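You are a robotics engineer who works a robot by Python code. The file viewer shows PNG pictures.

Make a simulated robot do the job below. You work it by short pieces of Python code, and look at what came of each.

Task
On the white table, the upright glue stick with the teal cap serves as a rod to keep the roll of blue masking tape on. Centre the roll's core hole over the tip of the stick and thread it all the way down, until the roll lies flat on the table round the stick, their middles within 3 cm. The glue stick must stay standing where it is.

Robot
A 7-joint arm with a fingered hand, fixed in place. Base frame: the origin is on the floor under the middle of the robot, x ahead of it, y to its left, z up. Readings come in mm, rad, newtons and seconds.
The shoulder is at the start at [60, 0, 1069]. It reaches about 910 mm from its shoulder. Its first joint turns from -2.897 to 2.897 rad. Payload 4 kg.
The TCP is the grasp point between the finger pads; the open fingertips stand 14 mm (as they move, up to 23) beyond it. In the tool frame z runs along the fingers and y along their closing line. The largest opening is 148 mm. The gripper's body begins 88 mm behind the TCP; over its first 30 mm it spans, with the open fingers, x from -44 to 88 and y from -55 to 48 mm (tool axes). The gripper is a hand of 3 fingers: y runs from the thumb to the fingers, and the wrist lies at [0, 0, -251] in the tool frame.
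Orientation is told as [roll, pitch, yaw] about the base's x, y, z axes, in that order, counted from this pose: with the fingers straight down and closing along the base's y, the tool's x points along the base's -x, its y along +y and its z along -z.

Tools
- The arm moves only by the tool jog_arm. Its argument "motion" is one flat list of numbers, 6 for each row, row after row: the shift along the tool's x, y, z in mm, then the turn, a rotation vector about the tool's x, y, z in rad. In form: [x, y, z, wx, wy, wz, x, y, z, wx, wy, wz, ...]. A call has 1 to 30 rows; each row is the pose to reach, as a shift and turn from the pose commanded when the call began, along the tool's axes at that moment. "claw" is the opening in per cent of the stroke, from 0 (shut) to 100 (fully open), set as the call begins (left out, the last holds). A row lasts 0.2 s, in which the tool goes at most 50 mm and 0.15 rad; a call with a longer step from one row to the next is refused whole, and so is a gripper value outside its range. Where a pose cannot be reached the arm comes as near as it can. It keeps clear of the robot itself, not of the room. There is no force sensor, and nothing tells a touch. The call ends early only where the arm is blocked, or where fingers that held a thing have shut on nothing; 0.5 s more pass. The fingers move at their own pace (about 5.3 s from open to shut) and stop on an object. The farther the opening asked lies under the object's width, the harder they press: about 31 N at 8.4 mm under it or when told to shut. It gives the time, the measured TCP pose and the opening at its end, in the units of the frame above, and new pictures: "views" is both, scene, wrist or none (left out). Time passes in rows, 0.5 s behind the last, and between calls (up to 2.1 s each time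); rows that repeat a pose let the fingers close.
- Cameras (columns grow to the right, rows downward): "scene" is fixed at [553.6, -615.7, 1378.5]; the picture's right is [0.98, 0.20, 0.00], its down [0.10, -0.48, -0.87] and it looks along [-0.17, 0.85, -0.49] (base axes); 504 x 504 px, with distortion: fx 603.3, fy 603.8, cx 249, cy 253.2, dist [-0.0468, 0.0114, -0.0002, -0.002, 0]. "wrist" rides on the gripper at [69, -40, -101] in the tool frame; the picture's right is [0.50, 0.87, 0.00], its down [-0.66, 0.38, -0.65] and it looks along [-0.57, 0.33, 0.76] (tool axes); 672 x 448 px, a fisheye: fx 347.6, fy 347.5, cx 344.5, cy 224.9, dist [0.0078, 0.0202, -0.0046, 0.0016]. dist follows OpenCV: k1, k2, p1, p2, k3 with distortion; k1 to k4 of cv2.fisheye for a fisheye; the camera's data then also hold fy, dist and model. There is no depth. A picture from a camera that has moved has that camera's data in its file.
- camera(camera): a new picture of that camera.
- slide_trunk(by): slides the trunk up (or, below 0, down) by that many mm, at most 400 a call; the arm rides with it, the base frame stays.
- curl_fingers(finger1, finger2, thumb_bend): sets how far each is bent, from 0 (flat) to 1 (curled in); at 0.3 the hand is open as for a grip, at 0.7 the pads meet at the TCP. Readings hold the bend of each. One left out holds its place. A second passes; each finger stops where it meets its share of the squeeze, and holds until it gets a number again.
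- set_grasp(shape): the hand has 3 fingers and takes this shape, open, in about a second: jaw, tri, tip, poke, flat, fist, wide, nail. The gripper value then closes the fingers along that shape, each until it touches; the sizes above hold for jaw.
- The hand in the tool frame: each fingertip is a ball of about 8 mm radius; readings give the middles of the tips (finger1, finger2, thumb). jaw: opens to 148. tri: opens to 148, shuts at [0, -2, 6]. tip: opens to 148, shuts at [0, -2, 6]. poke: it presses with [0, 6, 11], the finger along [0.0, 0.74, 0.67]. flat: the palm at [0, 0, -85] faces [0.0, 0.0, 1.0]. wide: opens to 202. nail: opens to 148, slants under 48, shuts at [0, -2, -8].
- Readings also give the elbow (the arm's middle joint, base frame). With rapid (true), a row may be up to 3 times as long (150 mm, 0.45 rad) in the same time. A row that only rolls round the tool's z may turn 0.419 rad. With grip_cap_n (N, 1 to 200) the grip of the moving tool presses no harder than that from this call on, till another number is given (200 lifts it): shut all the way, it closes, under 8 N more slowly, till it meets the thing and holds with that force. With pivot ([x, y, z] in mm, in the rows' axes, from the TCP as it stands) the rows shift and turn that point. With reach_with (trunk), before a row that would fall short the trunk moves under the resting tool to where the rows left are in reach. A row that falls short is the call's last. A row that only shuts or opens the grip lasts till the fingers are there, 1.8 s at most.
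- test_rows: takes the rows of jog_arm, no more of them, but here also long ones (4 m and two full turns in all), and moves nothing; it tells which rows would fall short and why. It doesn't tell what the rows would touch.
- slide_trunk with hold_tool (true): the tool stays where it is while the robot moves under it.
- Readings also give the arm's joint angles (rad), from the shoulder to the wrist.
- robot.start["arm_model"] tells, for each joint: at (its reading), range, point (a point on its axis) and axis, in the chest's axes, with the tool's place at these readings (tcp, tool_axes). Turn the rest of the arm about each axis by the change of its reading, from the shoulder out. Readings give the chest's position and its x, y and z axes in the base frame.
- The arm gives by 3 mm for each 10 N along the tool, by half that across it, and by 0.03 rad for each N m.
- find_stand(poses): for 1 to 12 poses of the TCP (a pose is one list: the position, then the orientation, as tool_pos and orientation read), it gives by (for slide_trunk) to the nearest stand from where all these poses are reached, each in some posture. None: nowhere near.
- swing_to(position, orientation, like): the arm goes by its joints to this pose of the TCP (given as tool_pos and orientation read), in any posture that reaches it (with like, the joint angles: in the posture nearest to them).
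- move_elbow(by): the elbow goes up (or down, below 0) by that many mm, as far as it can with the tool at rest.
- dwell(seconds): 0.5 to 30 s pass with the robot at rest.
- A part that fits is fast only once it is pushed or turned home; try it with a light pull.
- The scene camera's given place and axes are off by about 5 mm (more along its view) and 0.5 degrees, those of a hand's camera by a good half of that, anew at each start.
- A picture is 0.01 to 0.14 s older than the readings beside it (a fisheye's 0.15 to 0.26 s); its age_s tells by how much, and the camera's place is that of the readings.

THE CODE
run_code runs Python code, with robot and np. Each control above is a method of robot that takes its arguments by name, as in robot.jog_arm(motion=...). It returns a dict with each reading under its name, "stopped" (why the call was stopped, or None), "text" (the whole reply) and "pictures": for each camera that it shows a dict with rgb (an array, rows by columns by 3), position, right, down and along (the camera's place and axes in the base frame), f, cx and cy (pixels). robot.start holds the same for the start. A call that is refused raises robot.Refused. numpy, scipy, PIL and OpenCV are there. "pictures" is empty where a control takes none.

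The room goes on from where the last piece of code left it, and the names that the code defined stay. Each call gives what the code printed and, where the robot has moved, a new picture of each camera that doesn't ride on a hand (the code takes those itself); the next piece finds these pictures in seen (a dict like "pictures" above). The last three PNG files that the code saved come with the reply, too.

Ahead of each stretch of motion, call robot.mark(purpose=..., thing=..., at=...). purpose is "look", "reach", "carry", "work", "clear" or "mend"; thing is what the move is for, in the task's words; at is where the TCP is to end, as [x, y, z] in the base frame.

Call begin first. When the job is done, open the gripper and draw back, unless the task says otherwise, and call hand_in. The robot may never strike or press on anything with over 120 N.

Request:
begin()

```text
The code runs in /workdir/runs/start0.
time: 0.0
tool_pos: [419.3, -164.7, 1115.2]
orientation: [0.002, 0.0, 0.001]
finger_gap: 148.2
shape: jaw
bend: [0.3, 0.3, 0.3]
fingertips: [[70.9, 41.3, 6.1], [-70.9, 41.2, 6.3], [0.1, -82.1, 5.8]]
joint angles: [0.456, 0.101, 0.03, 1.689, -0.003, 1.353, -1.997]
elbow: [122.5, -29.8, 1400.6]
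trunk travel left (down, up): [-504.0, 86.0]
chest position: [-1.1, -0.1, 1069.7]
chest axes: [[1.0, -0.0002, 0.0], [0.0002, 1.0, 0.0], [0.0, 0.0, 1.0]]
at 0 s; pictures: scene
```

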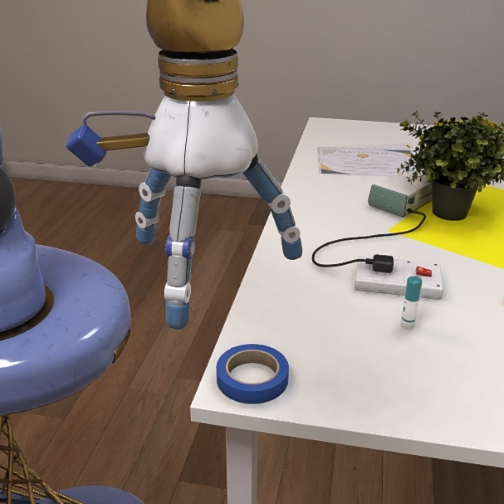

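```python
from PIL import Image
import cv2, os
print(os.getcwd())
print({k:v for k,v in robot.start.items() if k not in('pictures','text')})
s0=robot.camera(camera='scene'); w0=robot.camera(camera='wrist')
print(s0['text']); print(w0['text'])
S0=s0['pictures']['scene']; W0=w0['pictures']['wrist']
for p in (S0,W0): print({k:v for k,v in p.items() if k!='rgb'})
Image.fromarray(S0['rgb']).resize((1512,1512),Image.BICUBIC).save('s0.png')
Image.fromarray(W0['rgb']).resize((1344,896),Image.BICUBIC).save('w0.png')
```

```text
/workdir/runs/start0
{'stopped': None, 'time': 0.0, 'tool_pos': [419.3, -164.7, 1115.2], 'orientation': [0.002, 0.0, 0.001], 'finger_gap': 148.2, 'shape': 'jaw', 'bend': [0.3, 0.3, 0.3], 'fingertips': [[70.9, 41.3, 6.1], [-70.9, 41.2, 6.3], [0.1, -82.1, 5.8]], 'joint angles': [0.456, 0.101, 0.03, 1.689, -0.003, 1.353, -1.997], 'elbow': [122.5, -29.8, 1400.6], 'trunk travel left (down, up)': [-504.0, 86.0], 'chest position': [-1.1, -0.1, 1069.7], 'chest axes': [[1.0, -0.0002, 0.0], [0.0002, 1.0, 0.0], [0.0, 0.0, 1.0]], 'arm_model': {'at': [0.45553, 0.10071, 0.0295, 1.68896, -0.00314, 1.35193, -1.99631], 'range': [[-2.86234, 2.86234], [-1.46608, 2.05949], [-2.56563, 2.56563], [0.03491, 2.56563], [-2.86234, 2.86234], [-2.00713, 2.00713], [-3.00197, 3.00197]], 'point': [[60.0, 0.0, -161.7], [60.0, 0.0, 0.2], [69.1, -4.5, 100.7], [123.4, -29.9, 331.4], [222.6, -75.0, 344.6], [418.1, -163.6, 296.8], [418.1, -163.6, 226.8]], 'axis': [[0.0, 0.0, -1.0], [0.44, 0.898, 0.0], [0.0903, -0.0443, 0.9949], [0.4135, 0.9105, 0.003], [0.8891, -0.403, -0.2171], [0.4128, 0.9108, 0.0], [0.0, 0.0, -1.0]], 'slides': [False, False, False, False, False, False, False], 'tcp': [418.1, -163.7, 46.2], 'tool_axes': [[-1.0, 0.0001, 0.0], [0.0001, 1.0, 0.0], [0.0, 0.0, -1.0]]}}
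taken
taken
{'position': array([ 553.6, -615.7, 1378.5]), 'right': array([0.9797, 0.2004, 0.    ]), 'down': array([ 0.0979, -0.4785, -0.8726]), 'along': array([-0.1749,  0.8549, -0.4884]), 'f': 603.3, 'cx': 249.0, 'cy': 253.2, 'fy': 603.8, 'dist': array([-0.0468,  0.0114, -0.0002, -0.002 ,  0.    ]), 'model': 'radial', 'age_s': 0.11}
{'position': array([ 350.5, -202.8, 1216.8]), 'right': array([-4.991e-01,  8.665e-01,  1.000e-04]), 'down': array([0.656 , 0.3778, 0.6535]), 'along': array([ 0.5661,  0.3263, -0.757 ]), 'f': 347.6, 'cx': 344.5, 'cy': 224.9, 'fy': 347.5, 'dist': array([ 0.0078,  0.0202, -0.0046,  0.0016]), 'model': 'fisheye', 'age_s': 0.196}
at 0 s; pictures: s0.png, w0.png
```

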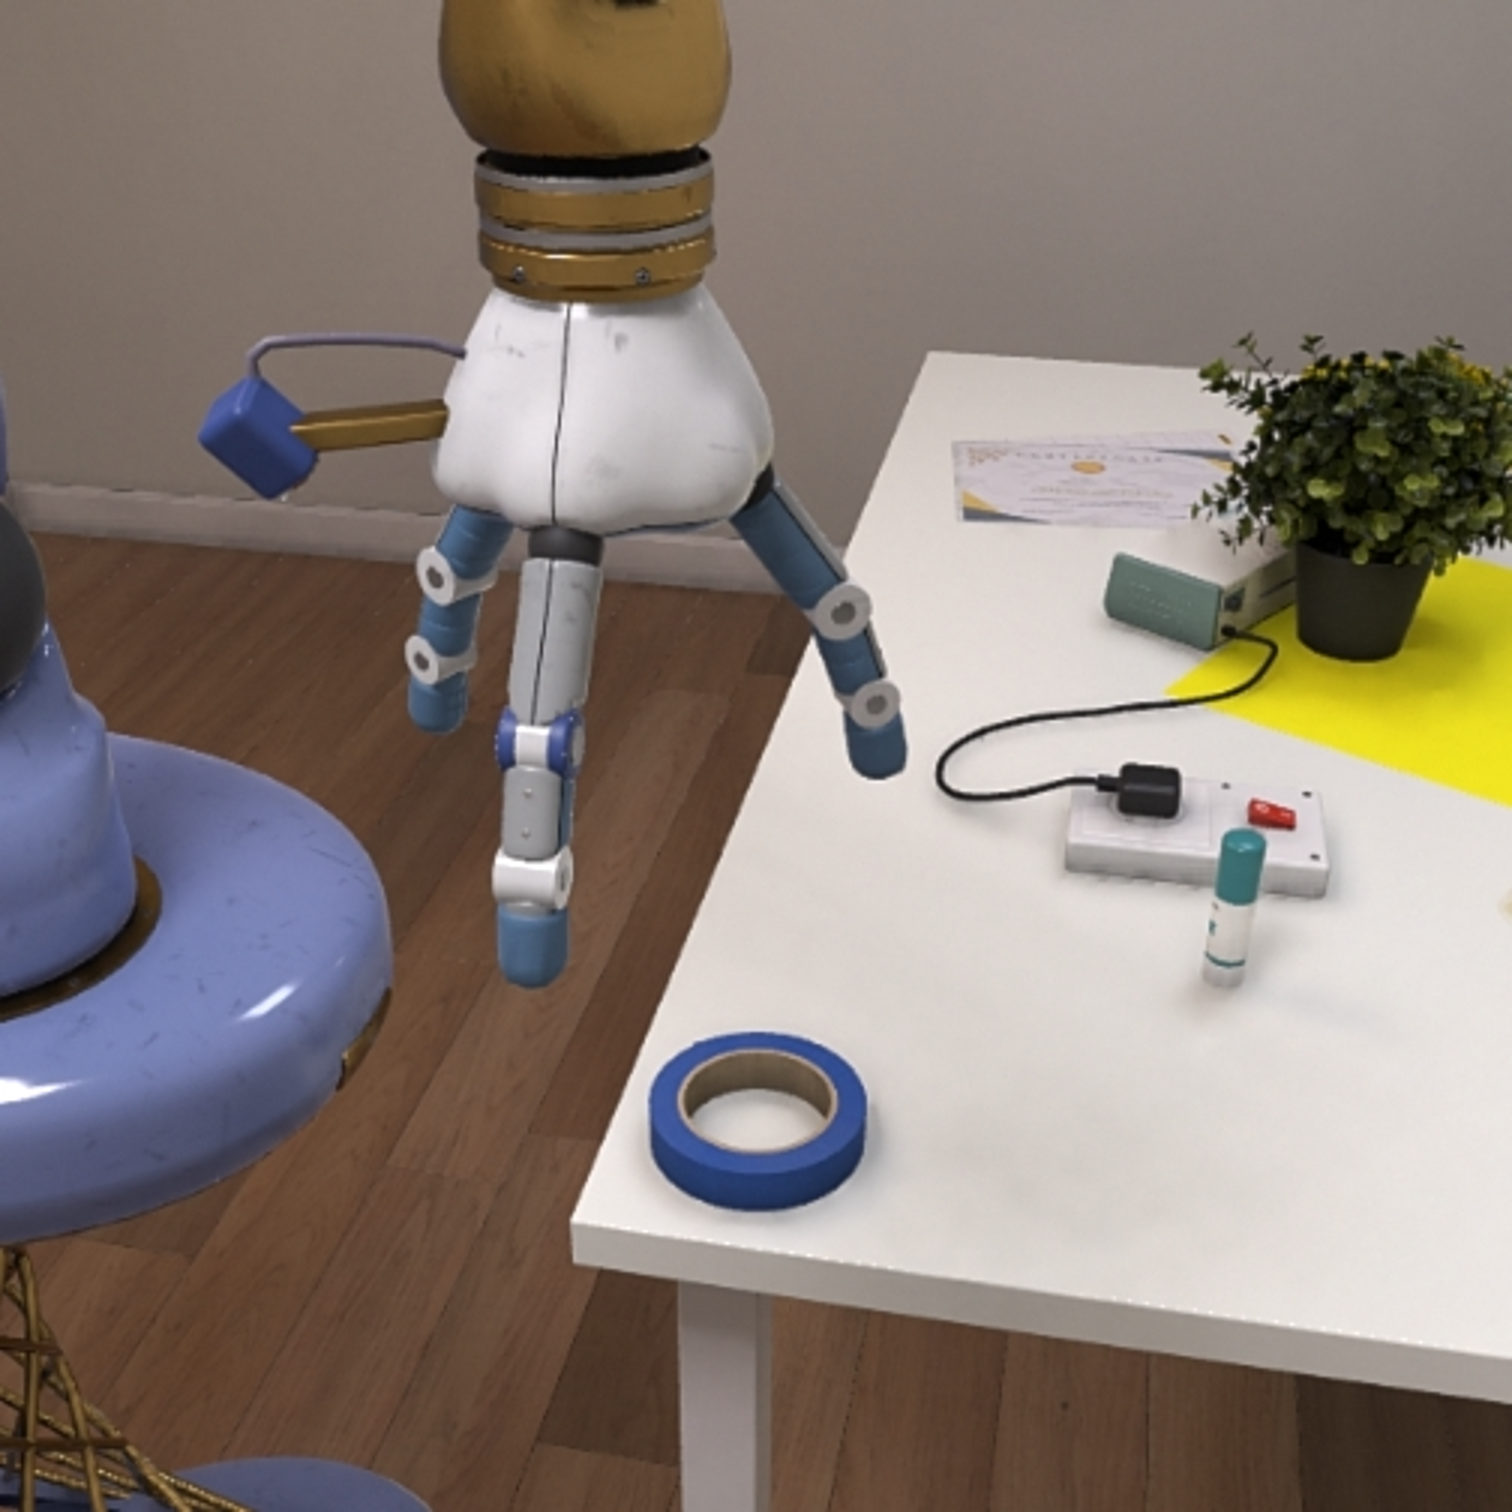

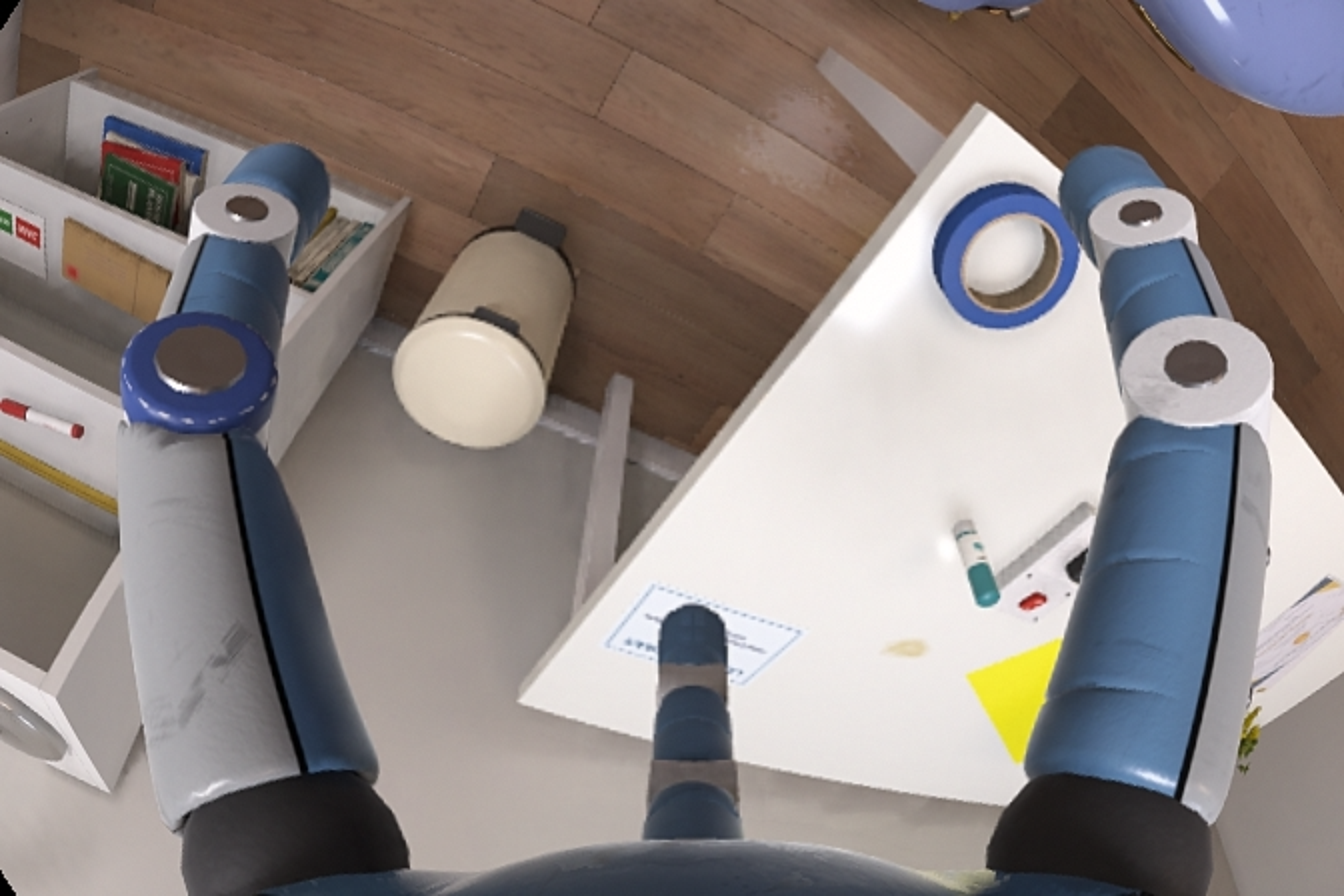

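```python
from scipy.optimize import least_squares
from scipy.spatial.transform import Rotation as Rot
def Kmat(p): return np.array([[p['f'],0,p['cx']],[0,p['fy'],p['cy']],[0,0,1.]])
def Rc(p): return np.array([p['right'],p['down'],p['along']]).T
def ray(p,uv):
    uv=np.array(uv,float).reshape(-1,1,2)
    if p['model']=='fisheye': n=cv2.fisheye.undistortPoints(uv,Kmat(p),np.array(p['dist']))
    else: n=cv2.undistortPoints(uv,Kmat(p),np.array(p['dist']))
    n=np.c_[n.reshape(-1,2),np.ones(len(uv))]
    d=n@Rc(p).T
    return d/np.linalg.norm(d,axis=1)[:,None]
def proj(p,X):
    X=(np.array(X,float).reshape(-1,3)-p['position'])@Rc(p)
    if p['model']=='fisheye': uv,_=cv2.fisheye.projectPoints(X.reshape(-1,1,3),np.zeros(3),np.zeros(3),Kmat(p),np.array(p['dist']))
    else: uv,_=cv2.projectPoints(X.reshape(-1,1,3),np.zeros(3),np.zeros(3),Kmat(p),np.array(p['dist']))
    return uv.reshape(-1,2)
def tri(obs):
    A=np.zeros((3,3));b=np.zeros(3)
    for p,uv in obs:
        d=ray(p,uv)[0];M=np.eye(3)-np.outer(d,d);A+=M;b+=M@p['position']
    X=np.linalg.solve(A,b)
    return X,[np.round(proj(p,X)[0]-uv,1) for p,uv in obs]
def onz(p,uv,z):
    d=ray(p,uv);t=(z-p['position'][2])/d[:,2];return p['position']+d*t[:,None]
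s=lambda u,v:np.array([(u+.5)/3-.5,(v+.5)/3-.5]); w=lambda u,v:np.array([(u+.5)/2-.5,(v+.5)/2-.5])
for n,a,b in [('corner',s(571,1219),w(987,108)),('tape top',s(758,1101),w(1012,262)),('glue top',s(1244,840),w(988,598)),('glue base',s(1223,978),w(964,528)),('switch',s(1272,813),w(1033,602)),('yellow',s(1166,692),w(1060,640))]:
    print(n,*tri([(S0,a),(W0,b)]))
def crop(p,box,k,name,pts=None):
    x0,y0,x1,y1=box
    im=cv2.resize(p['rgb'][y0:y1,x0:x1],None,fx=k,fy=k,interpolation=cv2.INTER_CUBIC)
    if pts is not None:
        for u,v in pts: cv2.circle(im,(int(round((u-x0+.5)*k-.5)),int(round((v-y0+.5)*k-.5))),1,(255,0,0),-1)
    Image.fromarray(im).save(name)
crop(S0,(180,260,460,440),5,'a.png'); crop(W0,(440,40,580,330),5,'b.png')
```

```text
corner [328.6094633   28.96667088 735.49997955] [array([-1.7,  0.6]), array([-0.2,  1.8])]
tape top [407.52451165 119.96341948 750.47210413] [array([-0.7,  0.5]), array([0.1, 0.8])]
glue top [657.82605433 313.50880094 830.06428206] [array([ 0.4, -1.1]), array([-0.3, -0.9])]
glue base [659.44728477 317.91756788 730.03778387] [array([ 0.8, -1.5]), array([-0.4, -1.4])]
switch [690.33819571 466.93376356 762.95113221] [array([ 0.4, -1.3]), array([-0.4, -1. ])]
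yellow [602.99493067 318.58911764 916.56107472] [array([ 0.1, -0.3]), array([-0.1, -0.3])]
at 0 s; pictures: a.png, b.png
```

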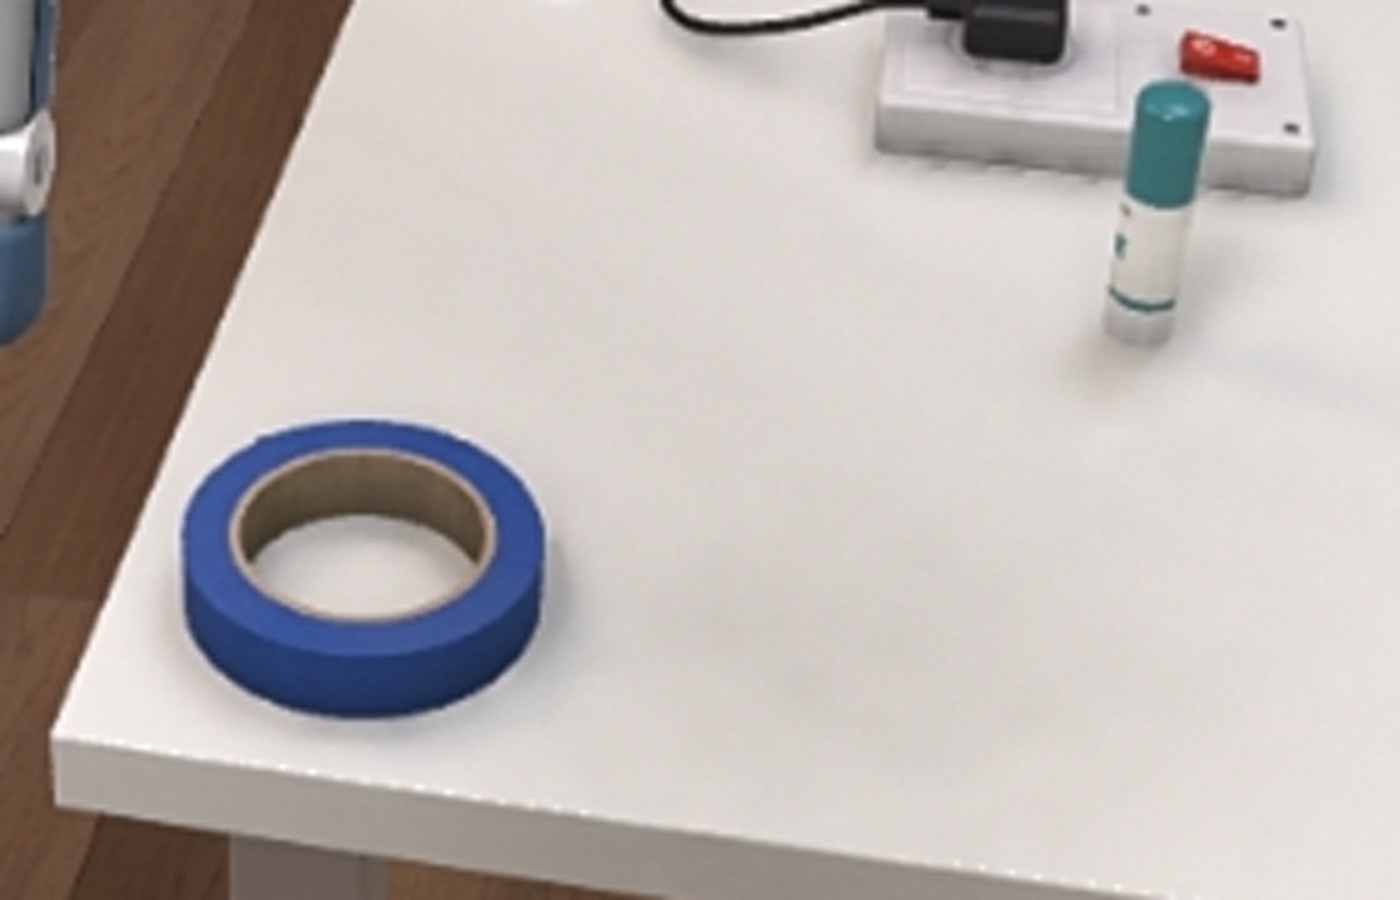

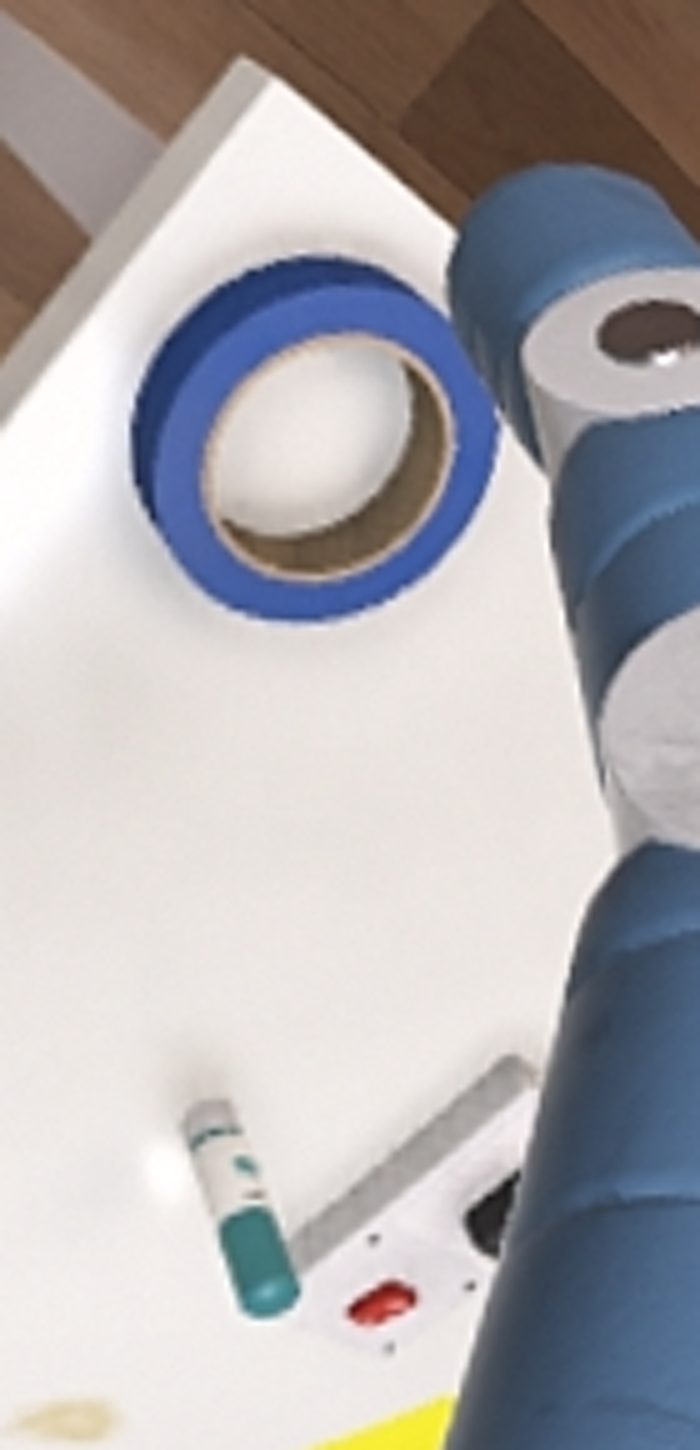

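```python
R0=np.diag([-1.,1,-1])
def R_of(o): return Rot.from_euler('xyz',o).as_matrix()@R0
def o_of(R): return Rot.from_matrix(R@R0.T).as_euler('xyz')
G=np.array([659,316.]); rad=(G-[60,0]); print(np.linalg.norm(rad)); rad/=np.linalg.norm(rad)
def Rtilt(yaw,tilt,d):
    ax=np.array([d[1],-d[0],0.])   # leans fingers toward d
    return Rot.from_rotvec(ax*tilt).as_matrix()@Rot.from_euler('z',yaw).as_matrix()@R0
for t in (0,2,4,5,6,8,10):
    R=Rtilt(0.48,np.radians(t),rad)
    r=robot.find_stand(poses=[[*G,760,*o_of(R)]])
    r2=robot.find_stand(poses=[[*G,760,*o_of(R)],[*G,880,*o_of(R)]])
    print(t,R[:,2].round(3),r['text'],'|',r2['text'])
```

```text
677.2422018746322
0 [ 0.  0. -1.] by: None | by: None
2 [ 0.031  0.016 -0.999] by: None | by: None
4 [ 0.062  0.033 -0.998] by: None | by: None
5 [ 0.077  0.041 -0.996] by: None | by: None
6 [ 0.092  0.049 -0.995] by: None | by: None
8 [ 0.123  0.065 -0.99 ] by: None | by: None
10 [ 0.154  0.081 -0.985] by: None | by: None
at 0 s; pictures: scene
```

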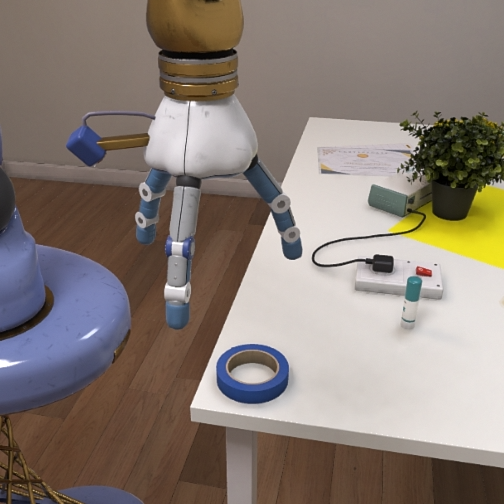

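```python
am=robot.start['arm_model']
q0=np.array(am['at']);P=np.array(am['point']);AX=np.array(am['axis']);AX/=np.linalg.norm(AX,axis=1)[:,None];RG=np.array(am['range'])
def fk(q,chest=np.array([0,0,1069.7])):
    R=np.eye(3);t=np.zeros(3);pts=[]
    for i in range(7):
        pts.append(R@P[i]+t+chest)
        Ri=Rot.from_rotvec(AX[i]*(q[i]-q0[i])).as_matrix()
        t=R@(P[i]-Ri@P[i])+t;R=R@Ri
    return R@np.array(am['tcp'])+t+chest,R@np.array(am['tool_axes']).T,np.array(pts)
for e in (0.035,0.1,0.2,0.3,0.4,0.5,0.6,0.7,0.8,1.0):
    q=q0.copy();q[3]=e;_,_,pts=fk(q);print(e,np.linalg.norm(pts[5]-pts[1]).round(1))
cur_p=np.array(robot.start['tool_pos']);cur_R=R_of(robot.start['orientation'])
def row(p,R,p0,Rr): return [*(Rr.T@(np.array(p)-p0)),*Rot.from_matrix(Rr.T@R).as_rotvec()]
for t in (0,4,6,8,10,12,15,20,25,30):
    R=Rtilt(0.48,np.radians(t),rad)
    r=robot.find_stand(poses=[[*G,760,*o_of(R)]])
    tr=robot.test_rows(motion=row([407,120,880],R,cur_p,cur_R)+row([*G,880],R,cur_p,cur_R)+row([*G,760],R,cur_p,cur_R))
    print(t,r['text'],'|',tr['text'])
```

```text
0.035 661.1
0.1 662.8
0.2 664.0
0.3 663.5
0.4 661.3
0.5 657.5
0.6 652.1
0.7 645.0
0.8 636.3
1.0 614.2
0 by: None | would fall short: row 2, 3 (row 2: the arm is stretched; short by 16.0 mm and 0.0 rad; no clear posture reaches the last pose from here; it does with the tool turned by [0.122, -0.227, 0.0] rad about the base axes; with reach_with the robot looks for a place from which the rows are in reach)
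fingertips at the last pose, as now bent (base frame): [[577.0, 320.0, 753.0], [703.0, 385.0, 753.0], [696.0, 243.0, 753.0]]
4 by: None | every row is in reach
fingertips at the last pose, as now bent (base frame): [[577.0, 320.0, 748.0], [703.0, 385.0, 758.0], [697.0, 243.0, 753.0]]
6 by: None | every row is in reach
fingertips at the last pose, as now bent (base frame): [[577.0, 320.0, 746.0], [703.0, 385.0, 760.0], [697.0, 244.0, 753.0]]
8 by: None | every row is in reach
fingertips at the last pose, as now bent (base frame): [[578.0, 320.0, 743.0], [703.0, 385.0, 763.0], [697.0, 244.0, 753.0]]
10 by: None | every row is in reach
fingertips at the last pose, as now bent (base frame): [[578.0, 321.0, 741.0], [703.0, 385.0, 765.0], [697.0, 244.0, 753.0]]
12 by: 0.0 | every row is in reach
fingertips at the last pose, as now bent (base frame): [[579.0, 321.0, 738.0], [702.0, 385.0, 768.0], [697.0, 244.0, 753.0]]
15 by: 0.0 | every row is in reach
fingertips at the last pose, as now bent (base frame): [[580.0, 321.0, 735.0], [702.0, 385.0, 772.0], [698.0, 244.0, 753.0]]
20 by: 0.0 | every row is in reach
fingertips at the last pose, as now bent (base frame): [[582.0, 323.0, 729.0], [701.0, 384.0, 778.0], [698.0, 244.0, 753.0]]
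25 by: -100.0 | every row is in reach
fingertips at the last pose, as now bent (base frame): [[585.0, 324.0, 724.0], [699.0, 383.0, 784.0], [698.0, 244.0, 754.0]]
30 by: -100.0 | would fall short: row 1 (row 1: joint 4 at its end (1 is at the shoulder); short by 41.0 mm and 0.087 rad; another posture of the arm reaches the last pose; with reach_with the robot looks for a place from which the rows are in reach)
fingertips at the last pose, as now bent (base frame): [[588.0, 325.0, 718.0], [697.0, 382.0, 789.0], [699.0, 245.0, 754.0]]
at 0 s; pictures: scene
```

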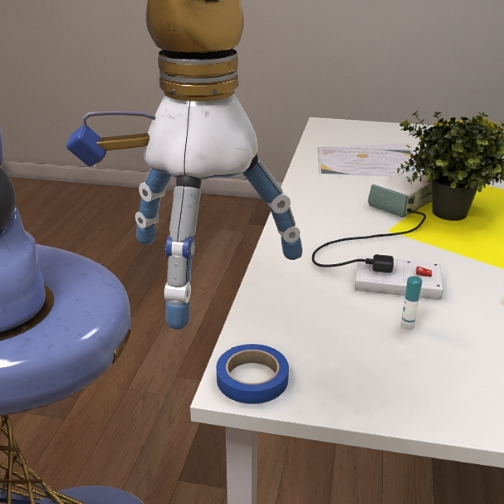

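```python
from scipy.ndimage import map_coordinates, gaussian_filter1d
def corr(p,d):
    q=dict(p);R=Rc(p);u,_,vt=np.linalg.svd(R);R=u@vt
    Rn=R@Rot.from_rotvec(d[3:]).as_matrix()
    q['position']=p['position']+R@d[:3];q['right'],q['down'],q['along']=Rn.T
    return q
def circ(c,r,a,n=None):
    X=np.c_[r*np.cos(a),r*np.sin(a),0*a]
    if n is not None: X=Rot.from_rotvec([n[0],n[1],0]).apply(X)
    return X+c
def snap(p,uv,nrm,L=2.5,thr=10):
    t=np.arange(-L-1,L+1.01,.25);out=[];ok=[]
    im=p['rgb'].astype(float)
    for a,n in zip(uv,nrm):
        pts=a+t[:,None]*n
        pr=np.array([map_coordinates(im[...,c],[pts[:,1],pts[:,0]],order=1,mode='nearest') for c in range(3)])
        g=np.linalg.norm(gaussian_filter1d(pr,2,axis=1,order=1,mode='nearest'),axis=0)*4
        i=4+np.argmax(g[4:-4]);good=g[i]>thr and 4<i<len(t)-5
        dd=0.5*(g[i-1]-g[i+1])/(g[i-1]-2*g[i]+g[i+1]) if good else 0
        out.append(a+(t[i]+dd*.25)*n);ok.append(good)
    return np.array(out),np.array(ok)
names=['zt','tx','ty','Ro','Ri','h','gx','gy','gr','H']
def tape_curves(p,v,kind,a):
    zt,tx,ty,Ro,Ri,h=v[:6]
    r,z={'ot':(Ro,zt+h),'ob':(Ro,zt),'it':(Ri,zt+h),'ib':(Ri,zt)}[kind]
    uv=proj(p,circ([tx,ty,z],r,a));u2=proj(p,circ([tx,ty,z],r,a+.01));T=u2-uv;T/=np.linalg.norm(T,axis=1)[:,None]
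    return uv,np.c_[T[:,1],-T[:,0]]
def tape_obs(p,v,L=2.5,mask=None):
    az=np.arctan2(p['position'][1]-v[2],p['position'][0]-v[1]);O=[]
    for kind,lo,hi in [('ot',95,265),('ot',-60,60),('ob',-80,80),('it',120,240),('ib',130,230)]:
        a=az+np.radians(np.arange(lo,hi,5.))
        uv,n=tape_curves(p,v,kind,a);e,ok=snap(p,uv,n,L if kind!='it' else min(L,1.5))
        if mask is not None: ok&=mask(e)
        if ok.any(): O.append((kind,a[ok],e[ok]))
    return O
def tape_res(p,v,O):
    r=[]
    for kind,a,e in O:
        uv,n=tape_curves(p,v,kind,a);r.append(((uv-e)*n).sum(1))
    return np.concatenate(r)
def fit_single(p,c_uv,zt=730,mask=None,Ls=(3,2.5,2,1.5)):
    c=onz(p,c_uv,zt+24)[0];v=np.array([zt,c[0],c[1],57,38,24.])
    for L in Ls:
        O=tape_obs(p,v,L,mask)
        f=least_squares(lambda x:tape_res(p,np.r_[zt,x],O),v[1:],loss='soft_l1',f_scale=.3);v=np.r_[zt,f.x]
    print(v.round(1),np.std(f.fun).round(2));return v,O
vS,OS0=fit_single(S0,s(758,1101)); vW,OW0=fit_single(W0,w(1012,262),mask=lambda e:~((e[:,0]>527)&(e[:,1]<123)))
crop(S0,(205,335,300,410),10,'a.png',np.vstack([o[2] for o in OS0])); crop(W0,(455,80,550,175),10,'b.png',np.vstack([o[2] for o in OW0]))
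A=cv2.resize(S0['rgb'][268:338,390:435],None,fx=14,fy=14,interpolation=cv2.INTER_CUBIC);B=cv2.resize(W0['rgb'][248:318,465:510],None,fx=14,fy=14,interpolation=cv2.INTER_CUBIC)
Image.fromarray(np.hstack([A,B])).save('c.png')
print('strip',onz(S0,[s(1066,870),s(1325,896)],730))
```

```text
[730.  408.6 117.1  57.6  38.9  25.4] 0.12
[730.  407.5 116.8  58.7  39.9  25.5] 0.16
strip [[557.95261688 416.22979155 730.        ]
 [725.6351621  418.08582974 730.        ]]
at 0 s; pictures: a.png, b.png, c.png
```

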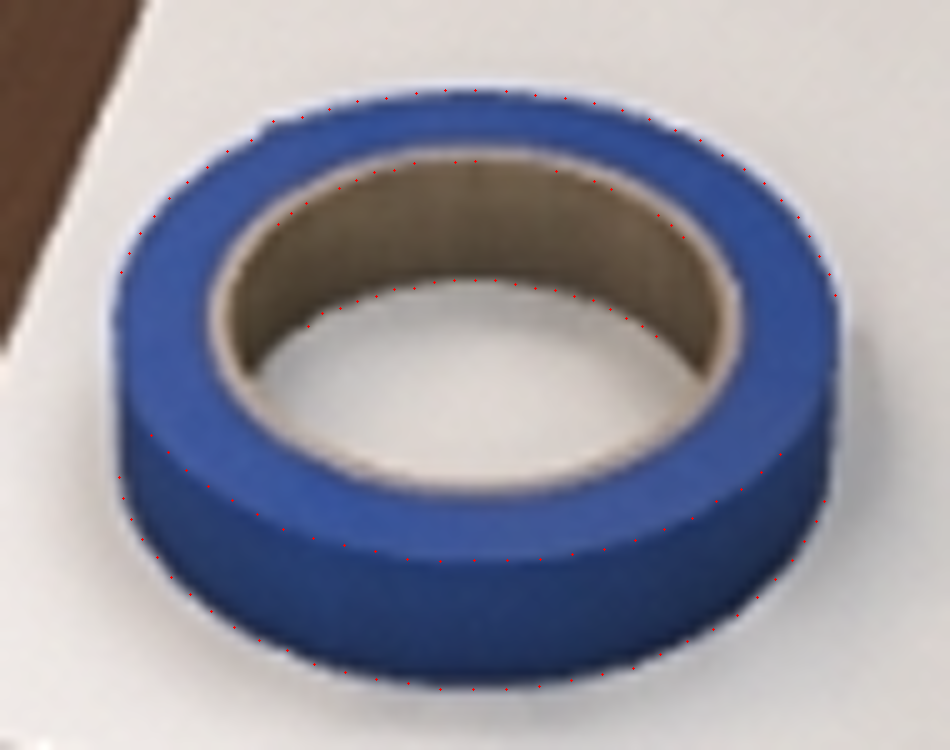

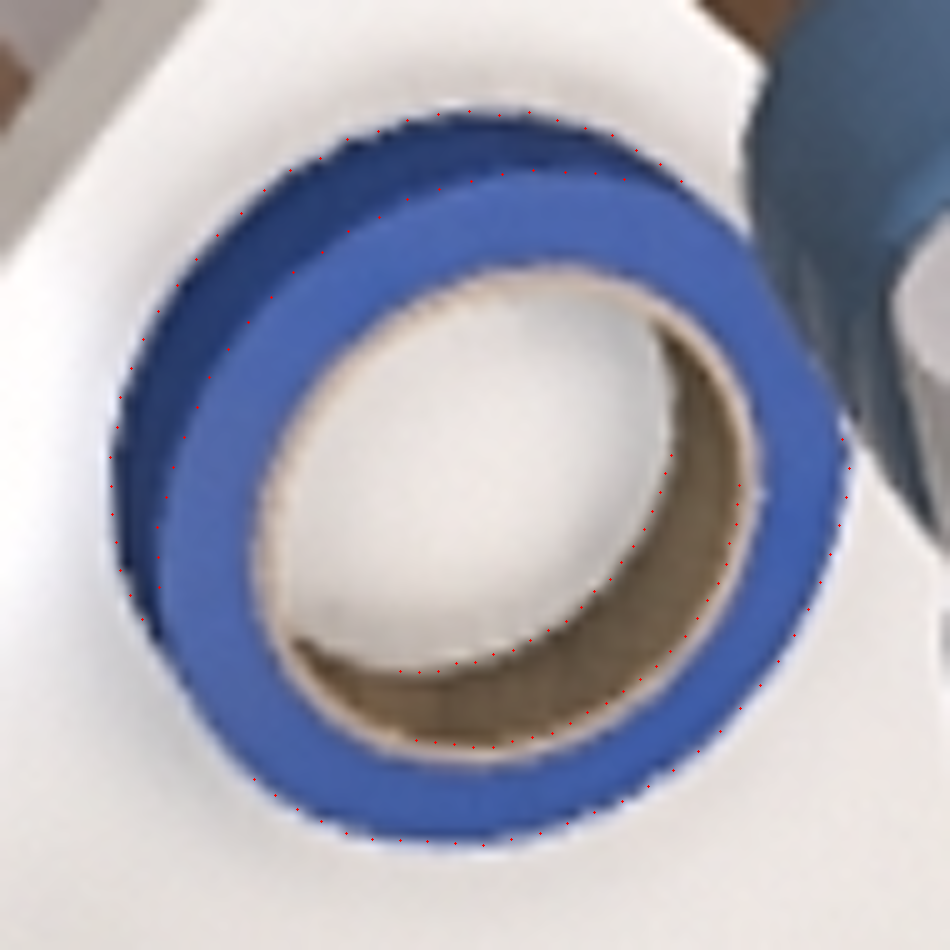

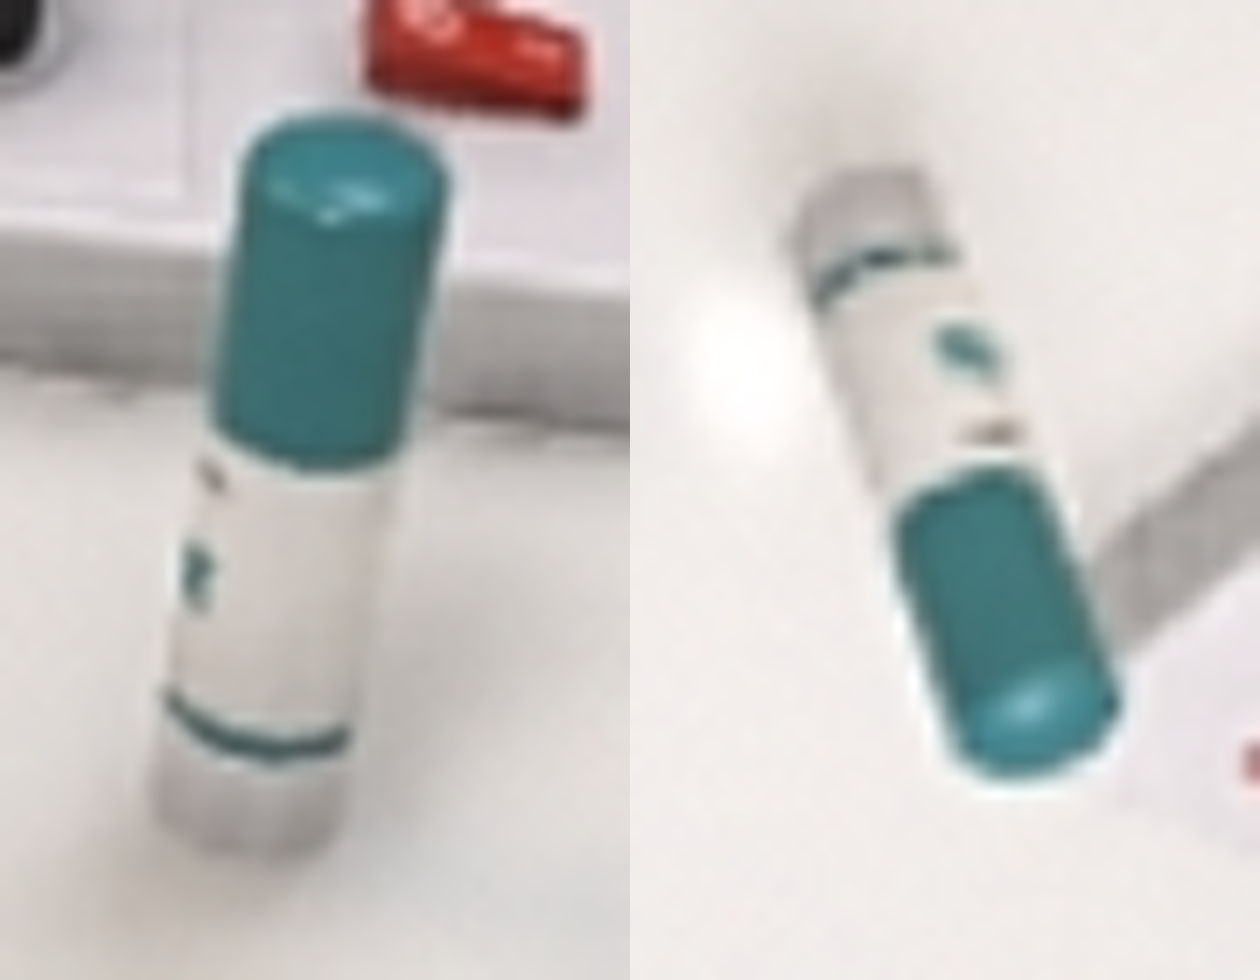

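```python
from scipy.spatial.transform import Slerp
cmd_p=np.array(robot.start['tool_pos'],float);cmd_R=R_of([0,0,0])
def rows_for(poses): return [float(x) for p,R in poses for x in row(p,R,cmd_p,cmd_R)]
def ease(n): u=np.arange(1,n+1)/n; return 0.5-0.5*np.cos(np.pi*u)
def line(p,R,n):
    sl=Slerp([0,1],Rot.from_matrix([cmd_R,R]))
    return [(cmd_p+(np.array(p)-cmd_p)*u,sl(u).as_matrix()) for u in ease(n)]
def go(poses,**k):
    global cmd_p,cmd_R
    r=robot.jog_arm(motion=rows_for(poses),**k)
    cmd_p,cmd_R=np.array(poses[-1][0],float),poses[-1][1]
    print(r['text']);print('cmd',cmd_p.round(1),o_of(cmd_R).round(3),'stopped',r['stopped']);return r
Rg=Rtilt(0,np.radians(6),rad)
pre=np.array([407,116.5,845.])
ps=line(pre,Rg,14)
t=robot.test_rows(motion=rows_for(ps+[([407,116.5,757],Rg),([407,116.5,880],Rg),([658,315,880],Rg),([658,315,757],Rg)]));print(t['text'])
if t['text'].startswith('every row'):
    robot.mark(purpose='reach',thing='roll of blue masking tape',at=[407,116.5,757])
    r1=go(ps,claw=100,views='both');W1=r1['pictures']['wrist'];S1=r1['pictures']['scene']
    Image.fromarray(W1['rgb']).resize((1344,896),Image.BICUBIC).save('w1.png')
```

```text
every row is in reach
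fingertips at the last pose, as now bent (base frame): [[587.0, 357.0, 747.0], [728.0, 357.0, 760.0], [658.0, 234.0, 747.0]]
time: 3.2
tool_pos: [407.0, 118.8, 844.9]
orientation: [0.045, -0.091, -0.004]
finger_gap: 148.2
shape: jaw
bend: [0.3, 0.3, 0.3]
fingertips: [[70.9, 41.3, 6.1], [-70.9, 41.2, 6.3], [0.1, -82.1, 5.8]]
joint angles: [-0.143, 0.398, 0.199, 2.283, -0.178, 0.374, -1.084]
elbow: [222.1, 30.3, 1367.3]
joints allow a turn about the tool's z of: [5.236, -2.793]
trunk travel left (down, up): [-504.0, 86.0]
chest position: [-1.0, 0.1, 1069.7]
chest axes: [[1.0, 0.0, -0.0001], [0.0, 1.0, -0.0002], [0.0001, 0.0002, 1.0]]
cmd [407.  116.5 845. ] [ 0.049 -0.093 -0.002] stopped None
at 3 s; pictures: scene, w1.png
```

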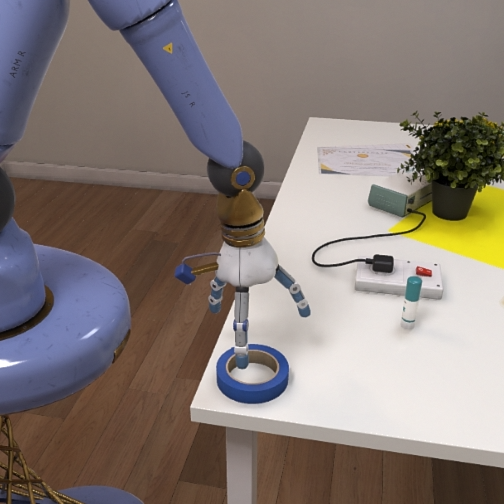

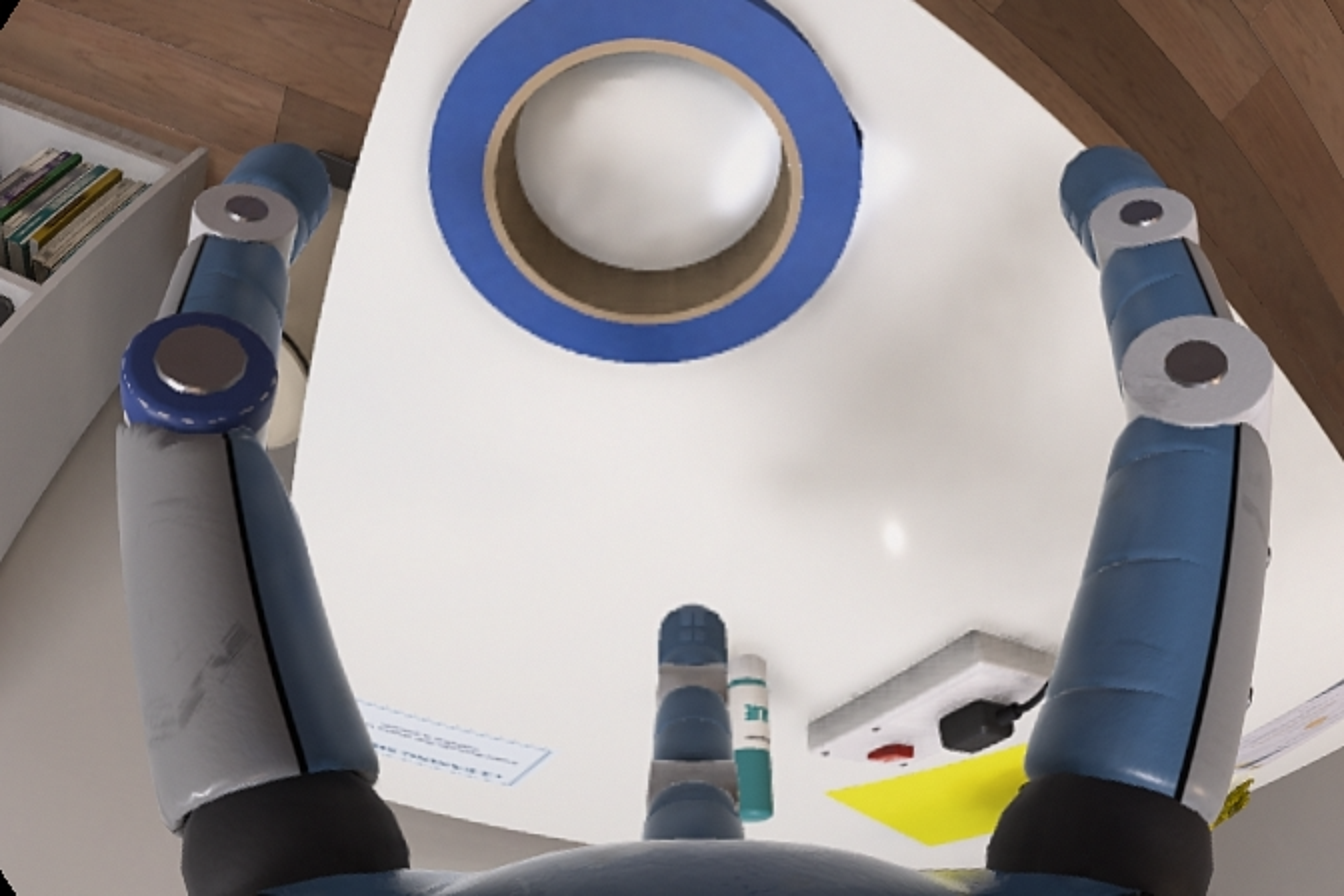

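```python
W1=robot.camera(camera='wrist')['pictures']['wrist']
print({k:v for k,v in W1.items() if k!='rgb'})
def tape_obs2(p,v,L,spec,mask=None):
    az=np.arctan2(p['position'][1]-v[2],p['position'][0]-v[1]);O=[]
    for kind,lo,hi in spec:
        a=az+np.radians(np.arange(lo,hi,5.))
        uv,n=tape_curves(p,v,kind,a);e,ok=snap(p,uv,n,L if kind!='it' else min(L,2.5))
        ok&=(e[:,1]>3)
        if mask is not None: ok&=mask(e)
        if ok.any(): O.append((kind,a[ok],e[ok]))
    return O
c=onz(W1,[w(430,170),w(860,170),w(650,362),w(640,40),w(640,323)],755);print(c)
v=vW.copy()
v[1:3]=least_squares(lambda x:np.linalg.norm(c[:3,:2]-x[:2],axis=1)-x[2],[407,117,58]).x[:2]
for L in (6,4,3,2):
    OW1=tape_obs2(W1,v,L,[('ot',90,285),('it',110,250),('ib',115,245)])
    f=least_squares(lambda x:tape_res(W1,np.r_[730,x],OW1),v[1:],loss='soft_l1',f_scale=.3);v=np.r_[730,f.x];print(v.round(1),f.fun.std())
crop(W1,(200,0,450,200),5,'a.png',np.vstack([o[2] for o in OW1]))
crop(W1,(350,305,540,435),8,'b.png')
A=cv2.resize(S0['rgb'][220:335,345:455],None,fx=8,fy=8,interpolation=cv2.INTER_CUBIC);B=cv2.resize(W0['rgb'][240:355,465:555],None,fx=8,fy=8,interpolation=cv2.INTER_CUBIC)
Image.fromarray(np.hstack([A,B])).save('c.png')
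```

```text
{'position': array([328.1,  75.1, 938.2]), 'right': array([-0.5002,  0.8659, -0.0082]), 'down': array([0.5915, 0.3486, 0.7271]), 'along': array([ 0.6324,  0.3588, -0.6866]), 'f': 347.6, 'cx': 344.5, 'cy': 224.9, 'fy': 347.5, 'dist': array([ 0.0078,  0.0202, -0.0046,  0.0016]), 'model': 'fisheye', 'age_s': 0.183}
[[432.54351074  46.83845859 755.        ]
 [372.38487841 154.61567746 755.        ]
 [465.747353   137.34699965 755.        ]
 [371.5983614   83.9497512  755.        ]
 [452.79789679 126.80862936 755.        ]]
[730.  411.  105.4  62.1  42.   27.3] 0.1758137059344177
[730.  410.9 105.3  62.2  42.2  27.3] 0.21719305836057604
[730.  410.9 105.3  62.2  42.2  27.3] 0.2208610308194445
[730.  410.9 105.3  62.2  42.2  27.3] 0.2210325320442033
at 3 s; pictures: a.png, b.png, c.png
```

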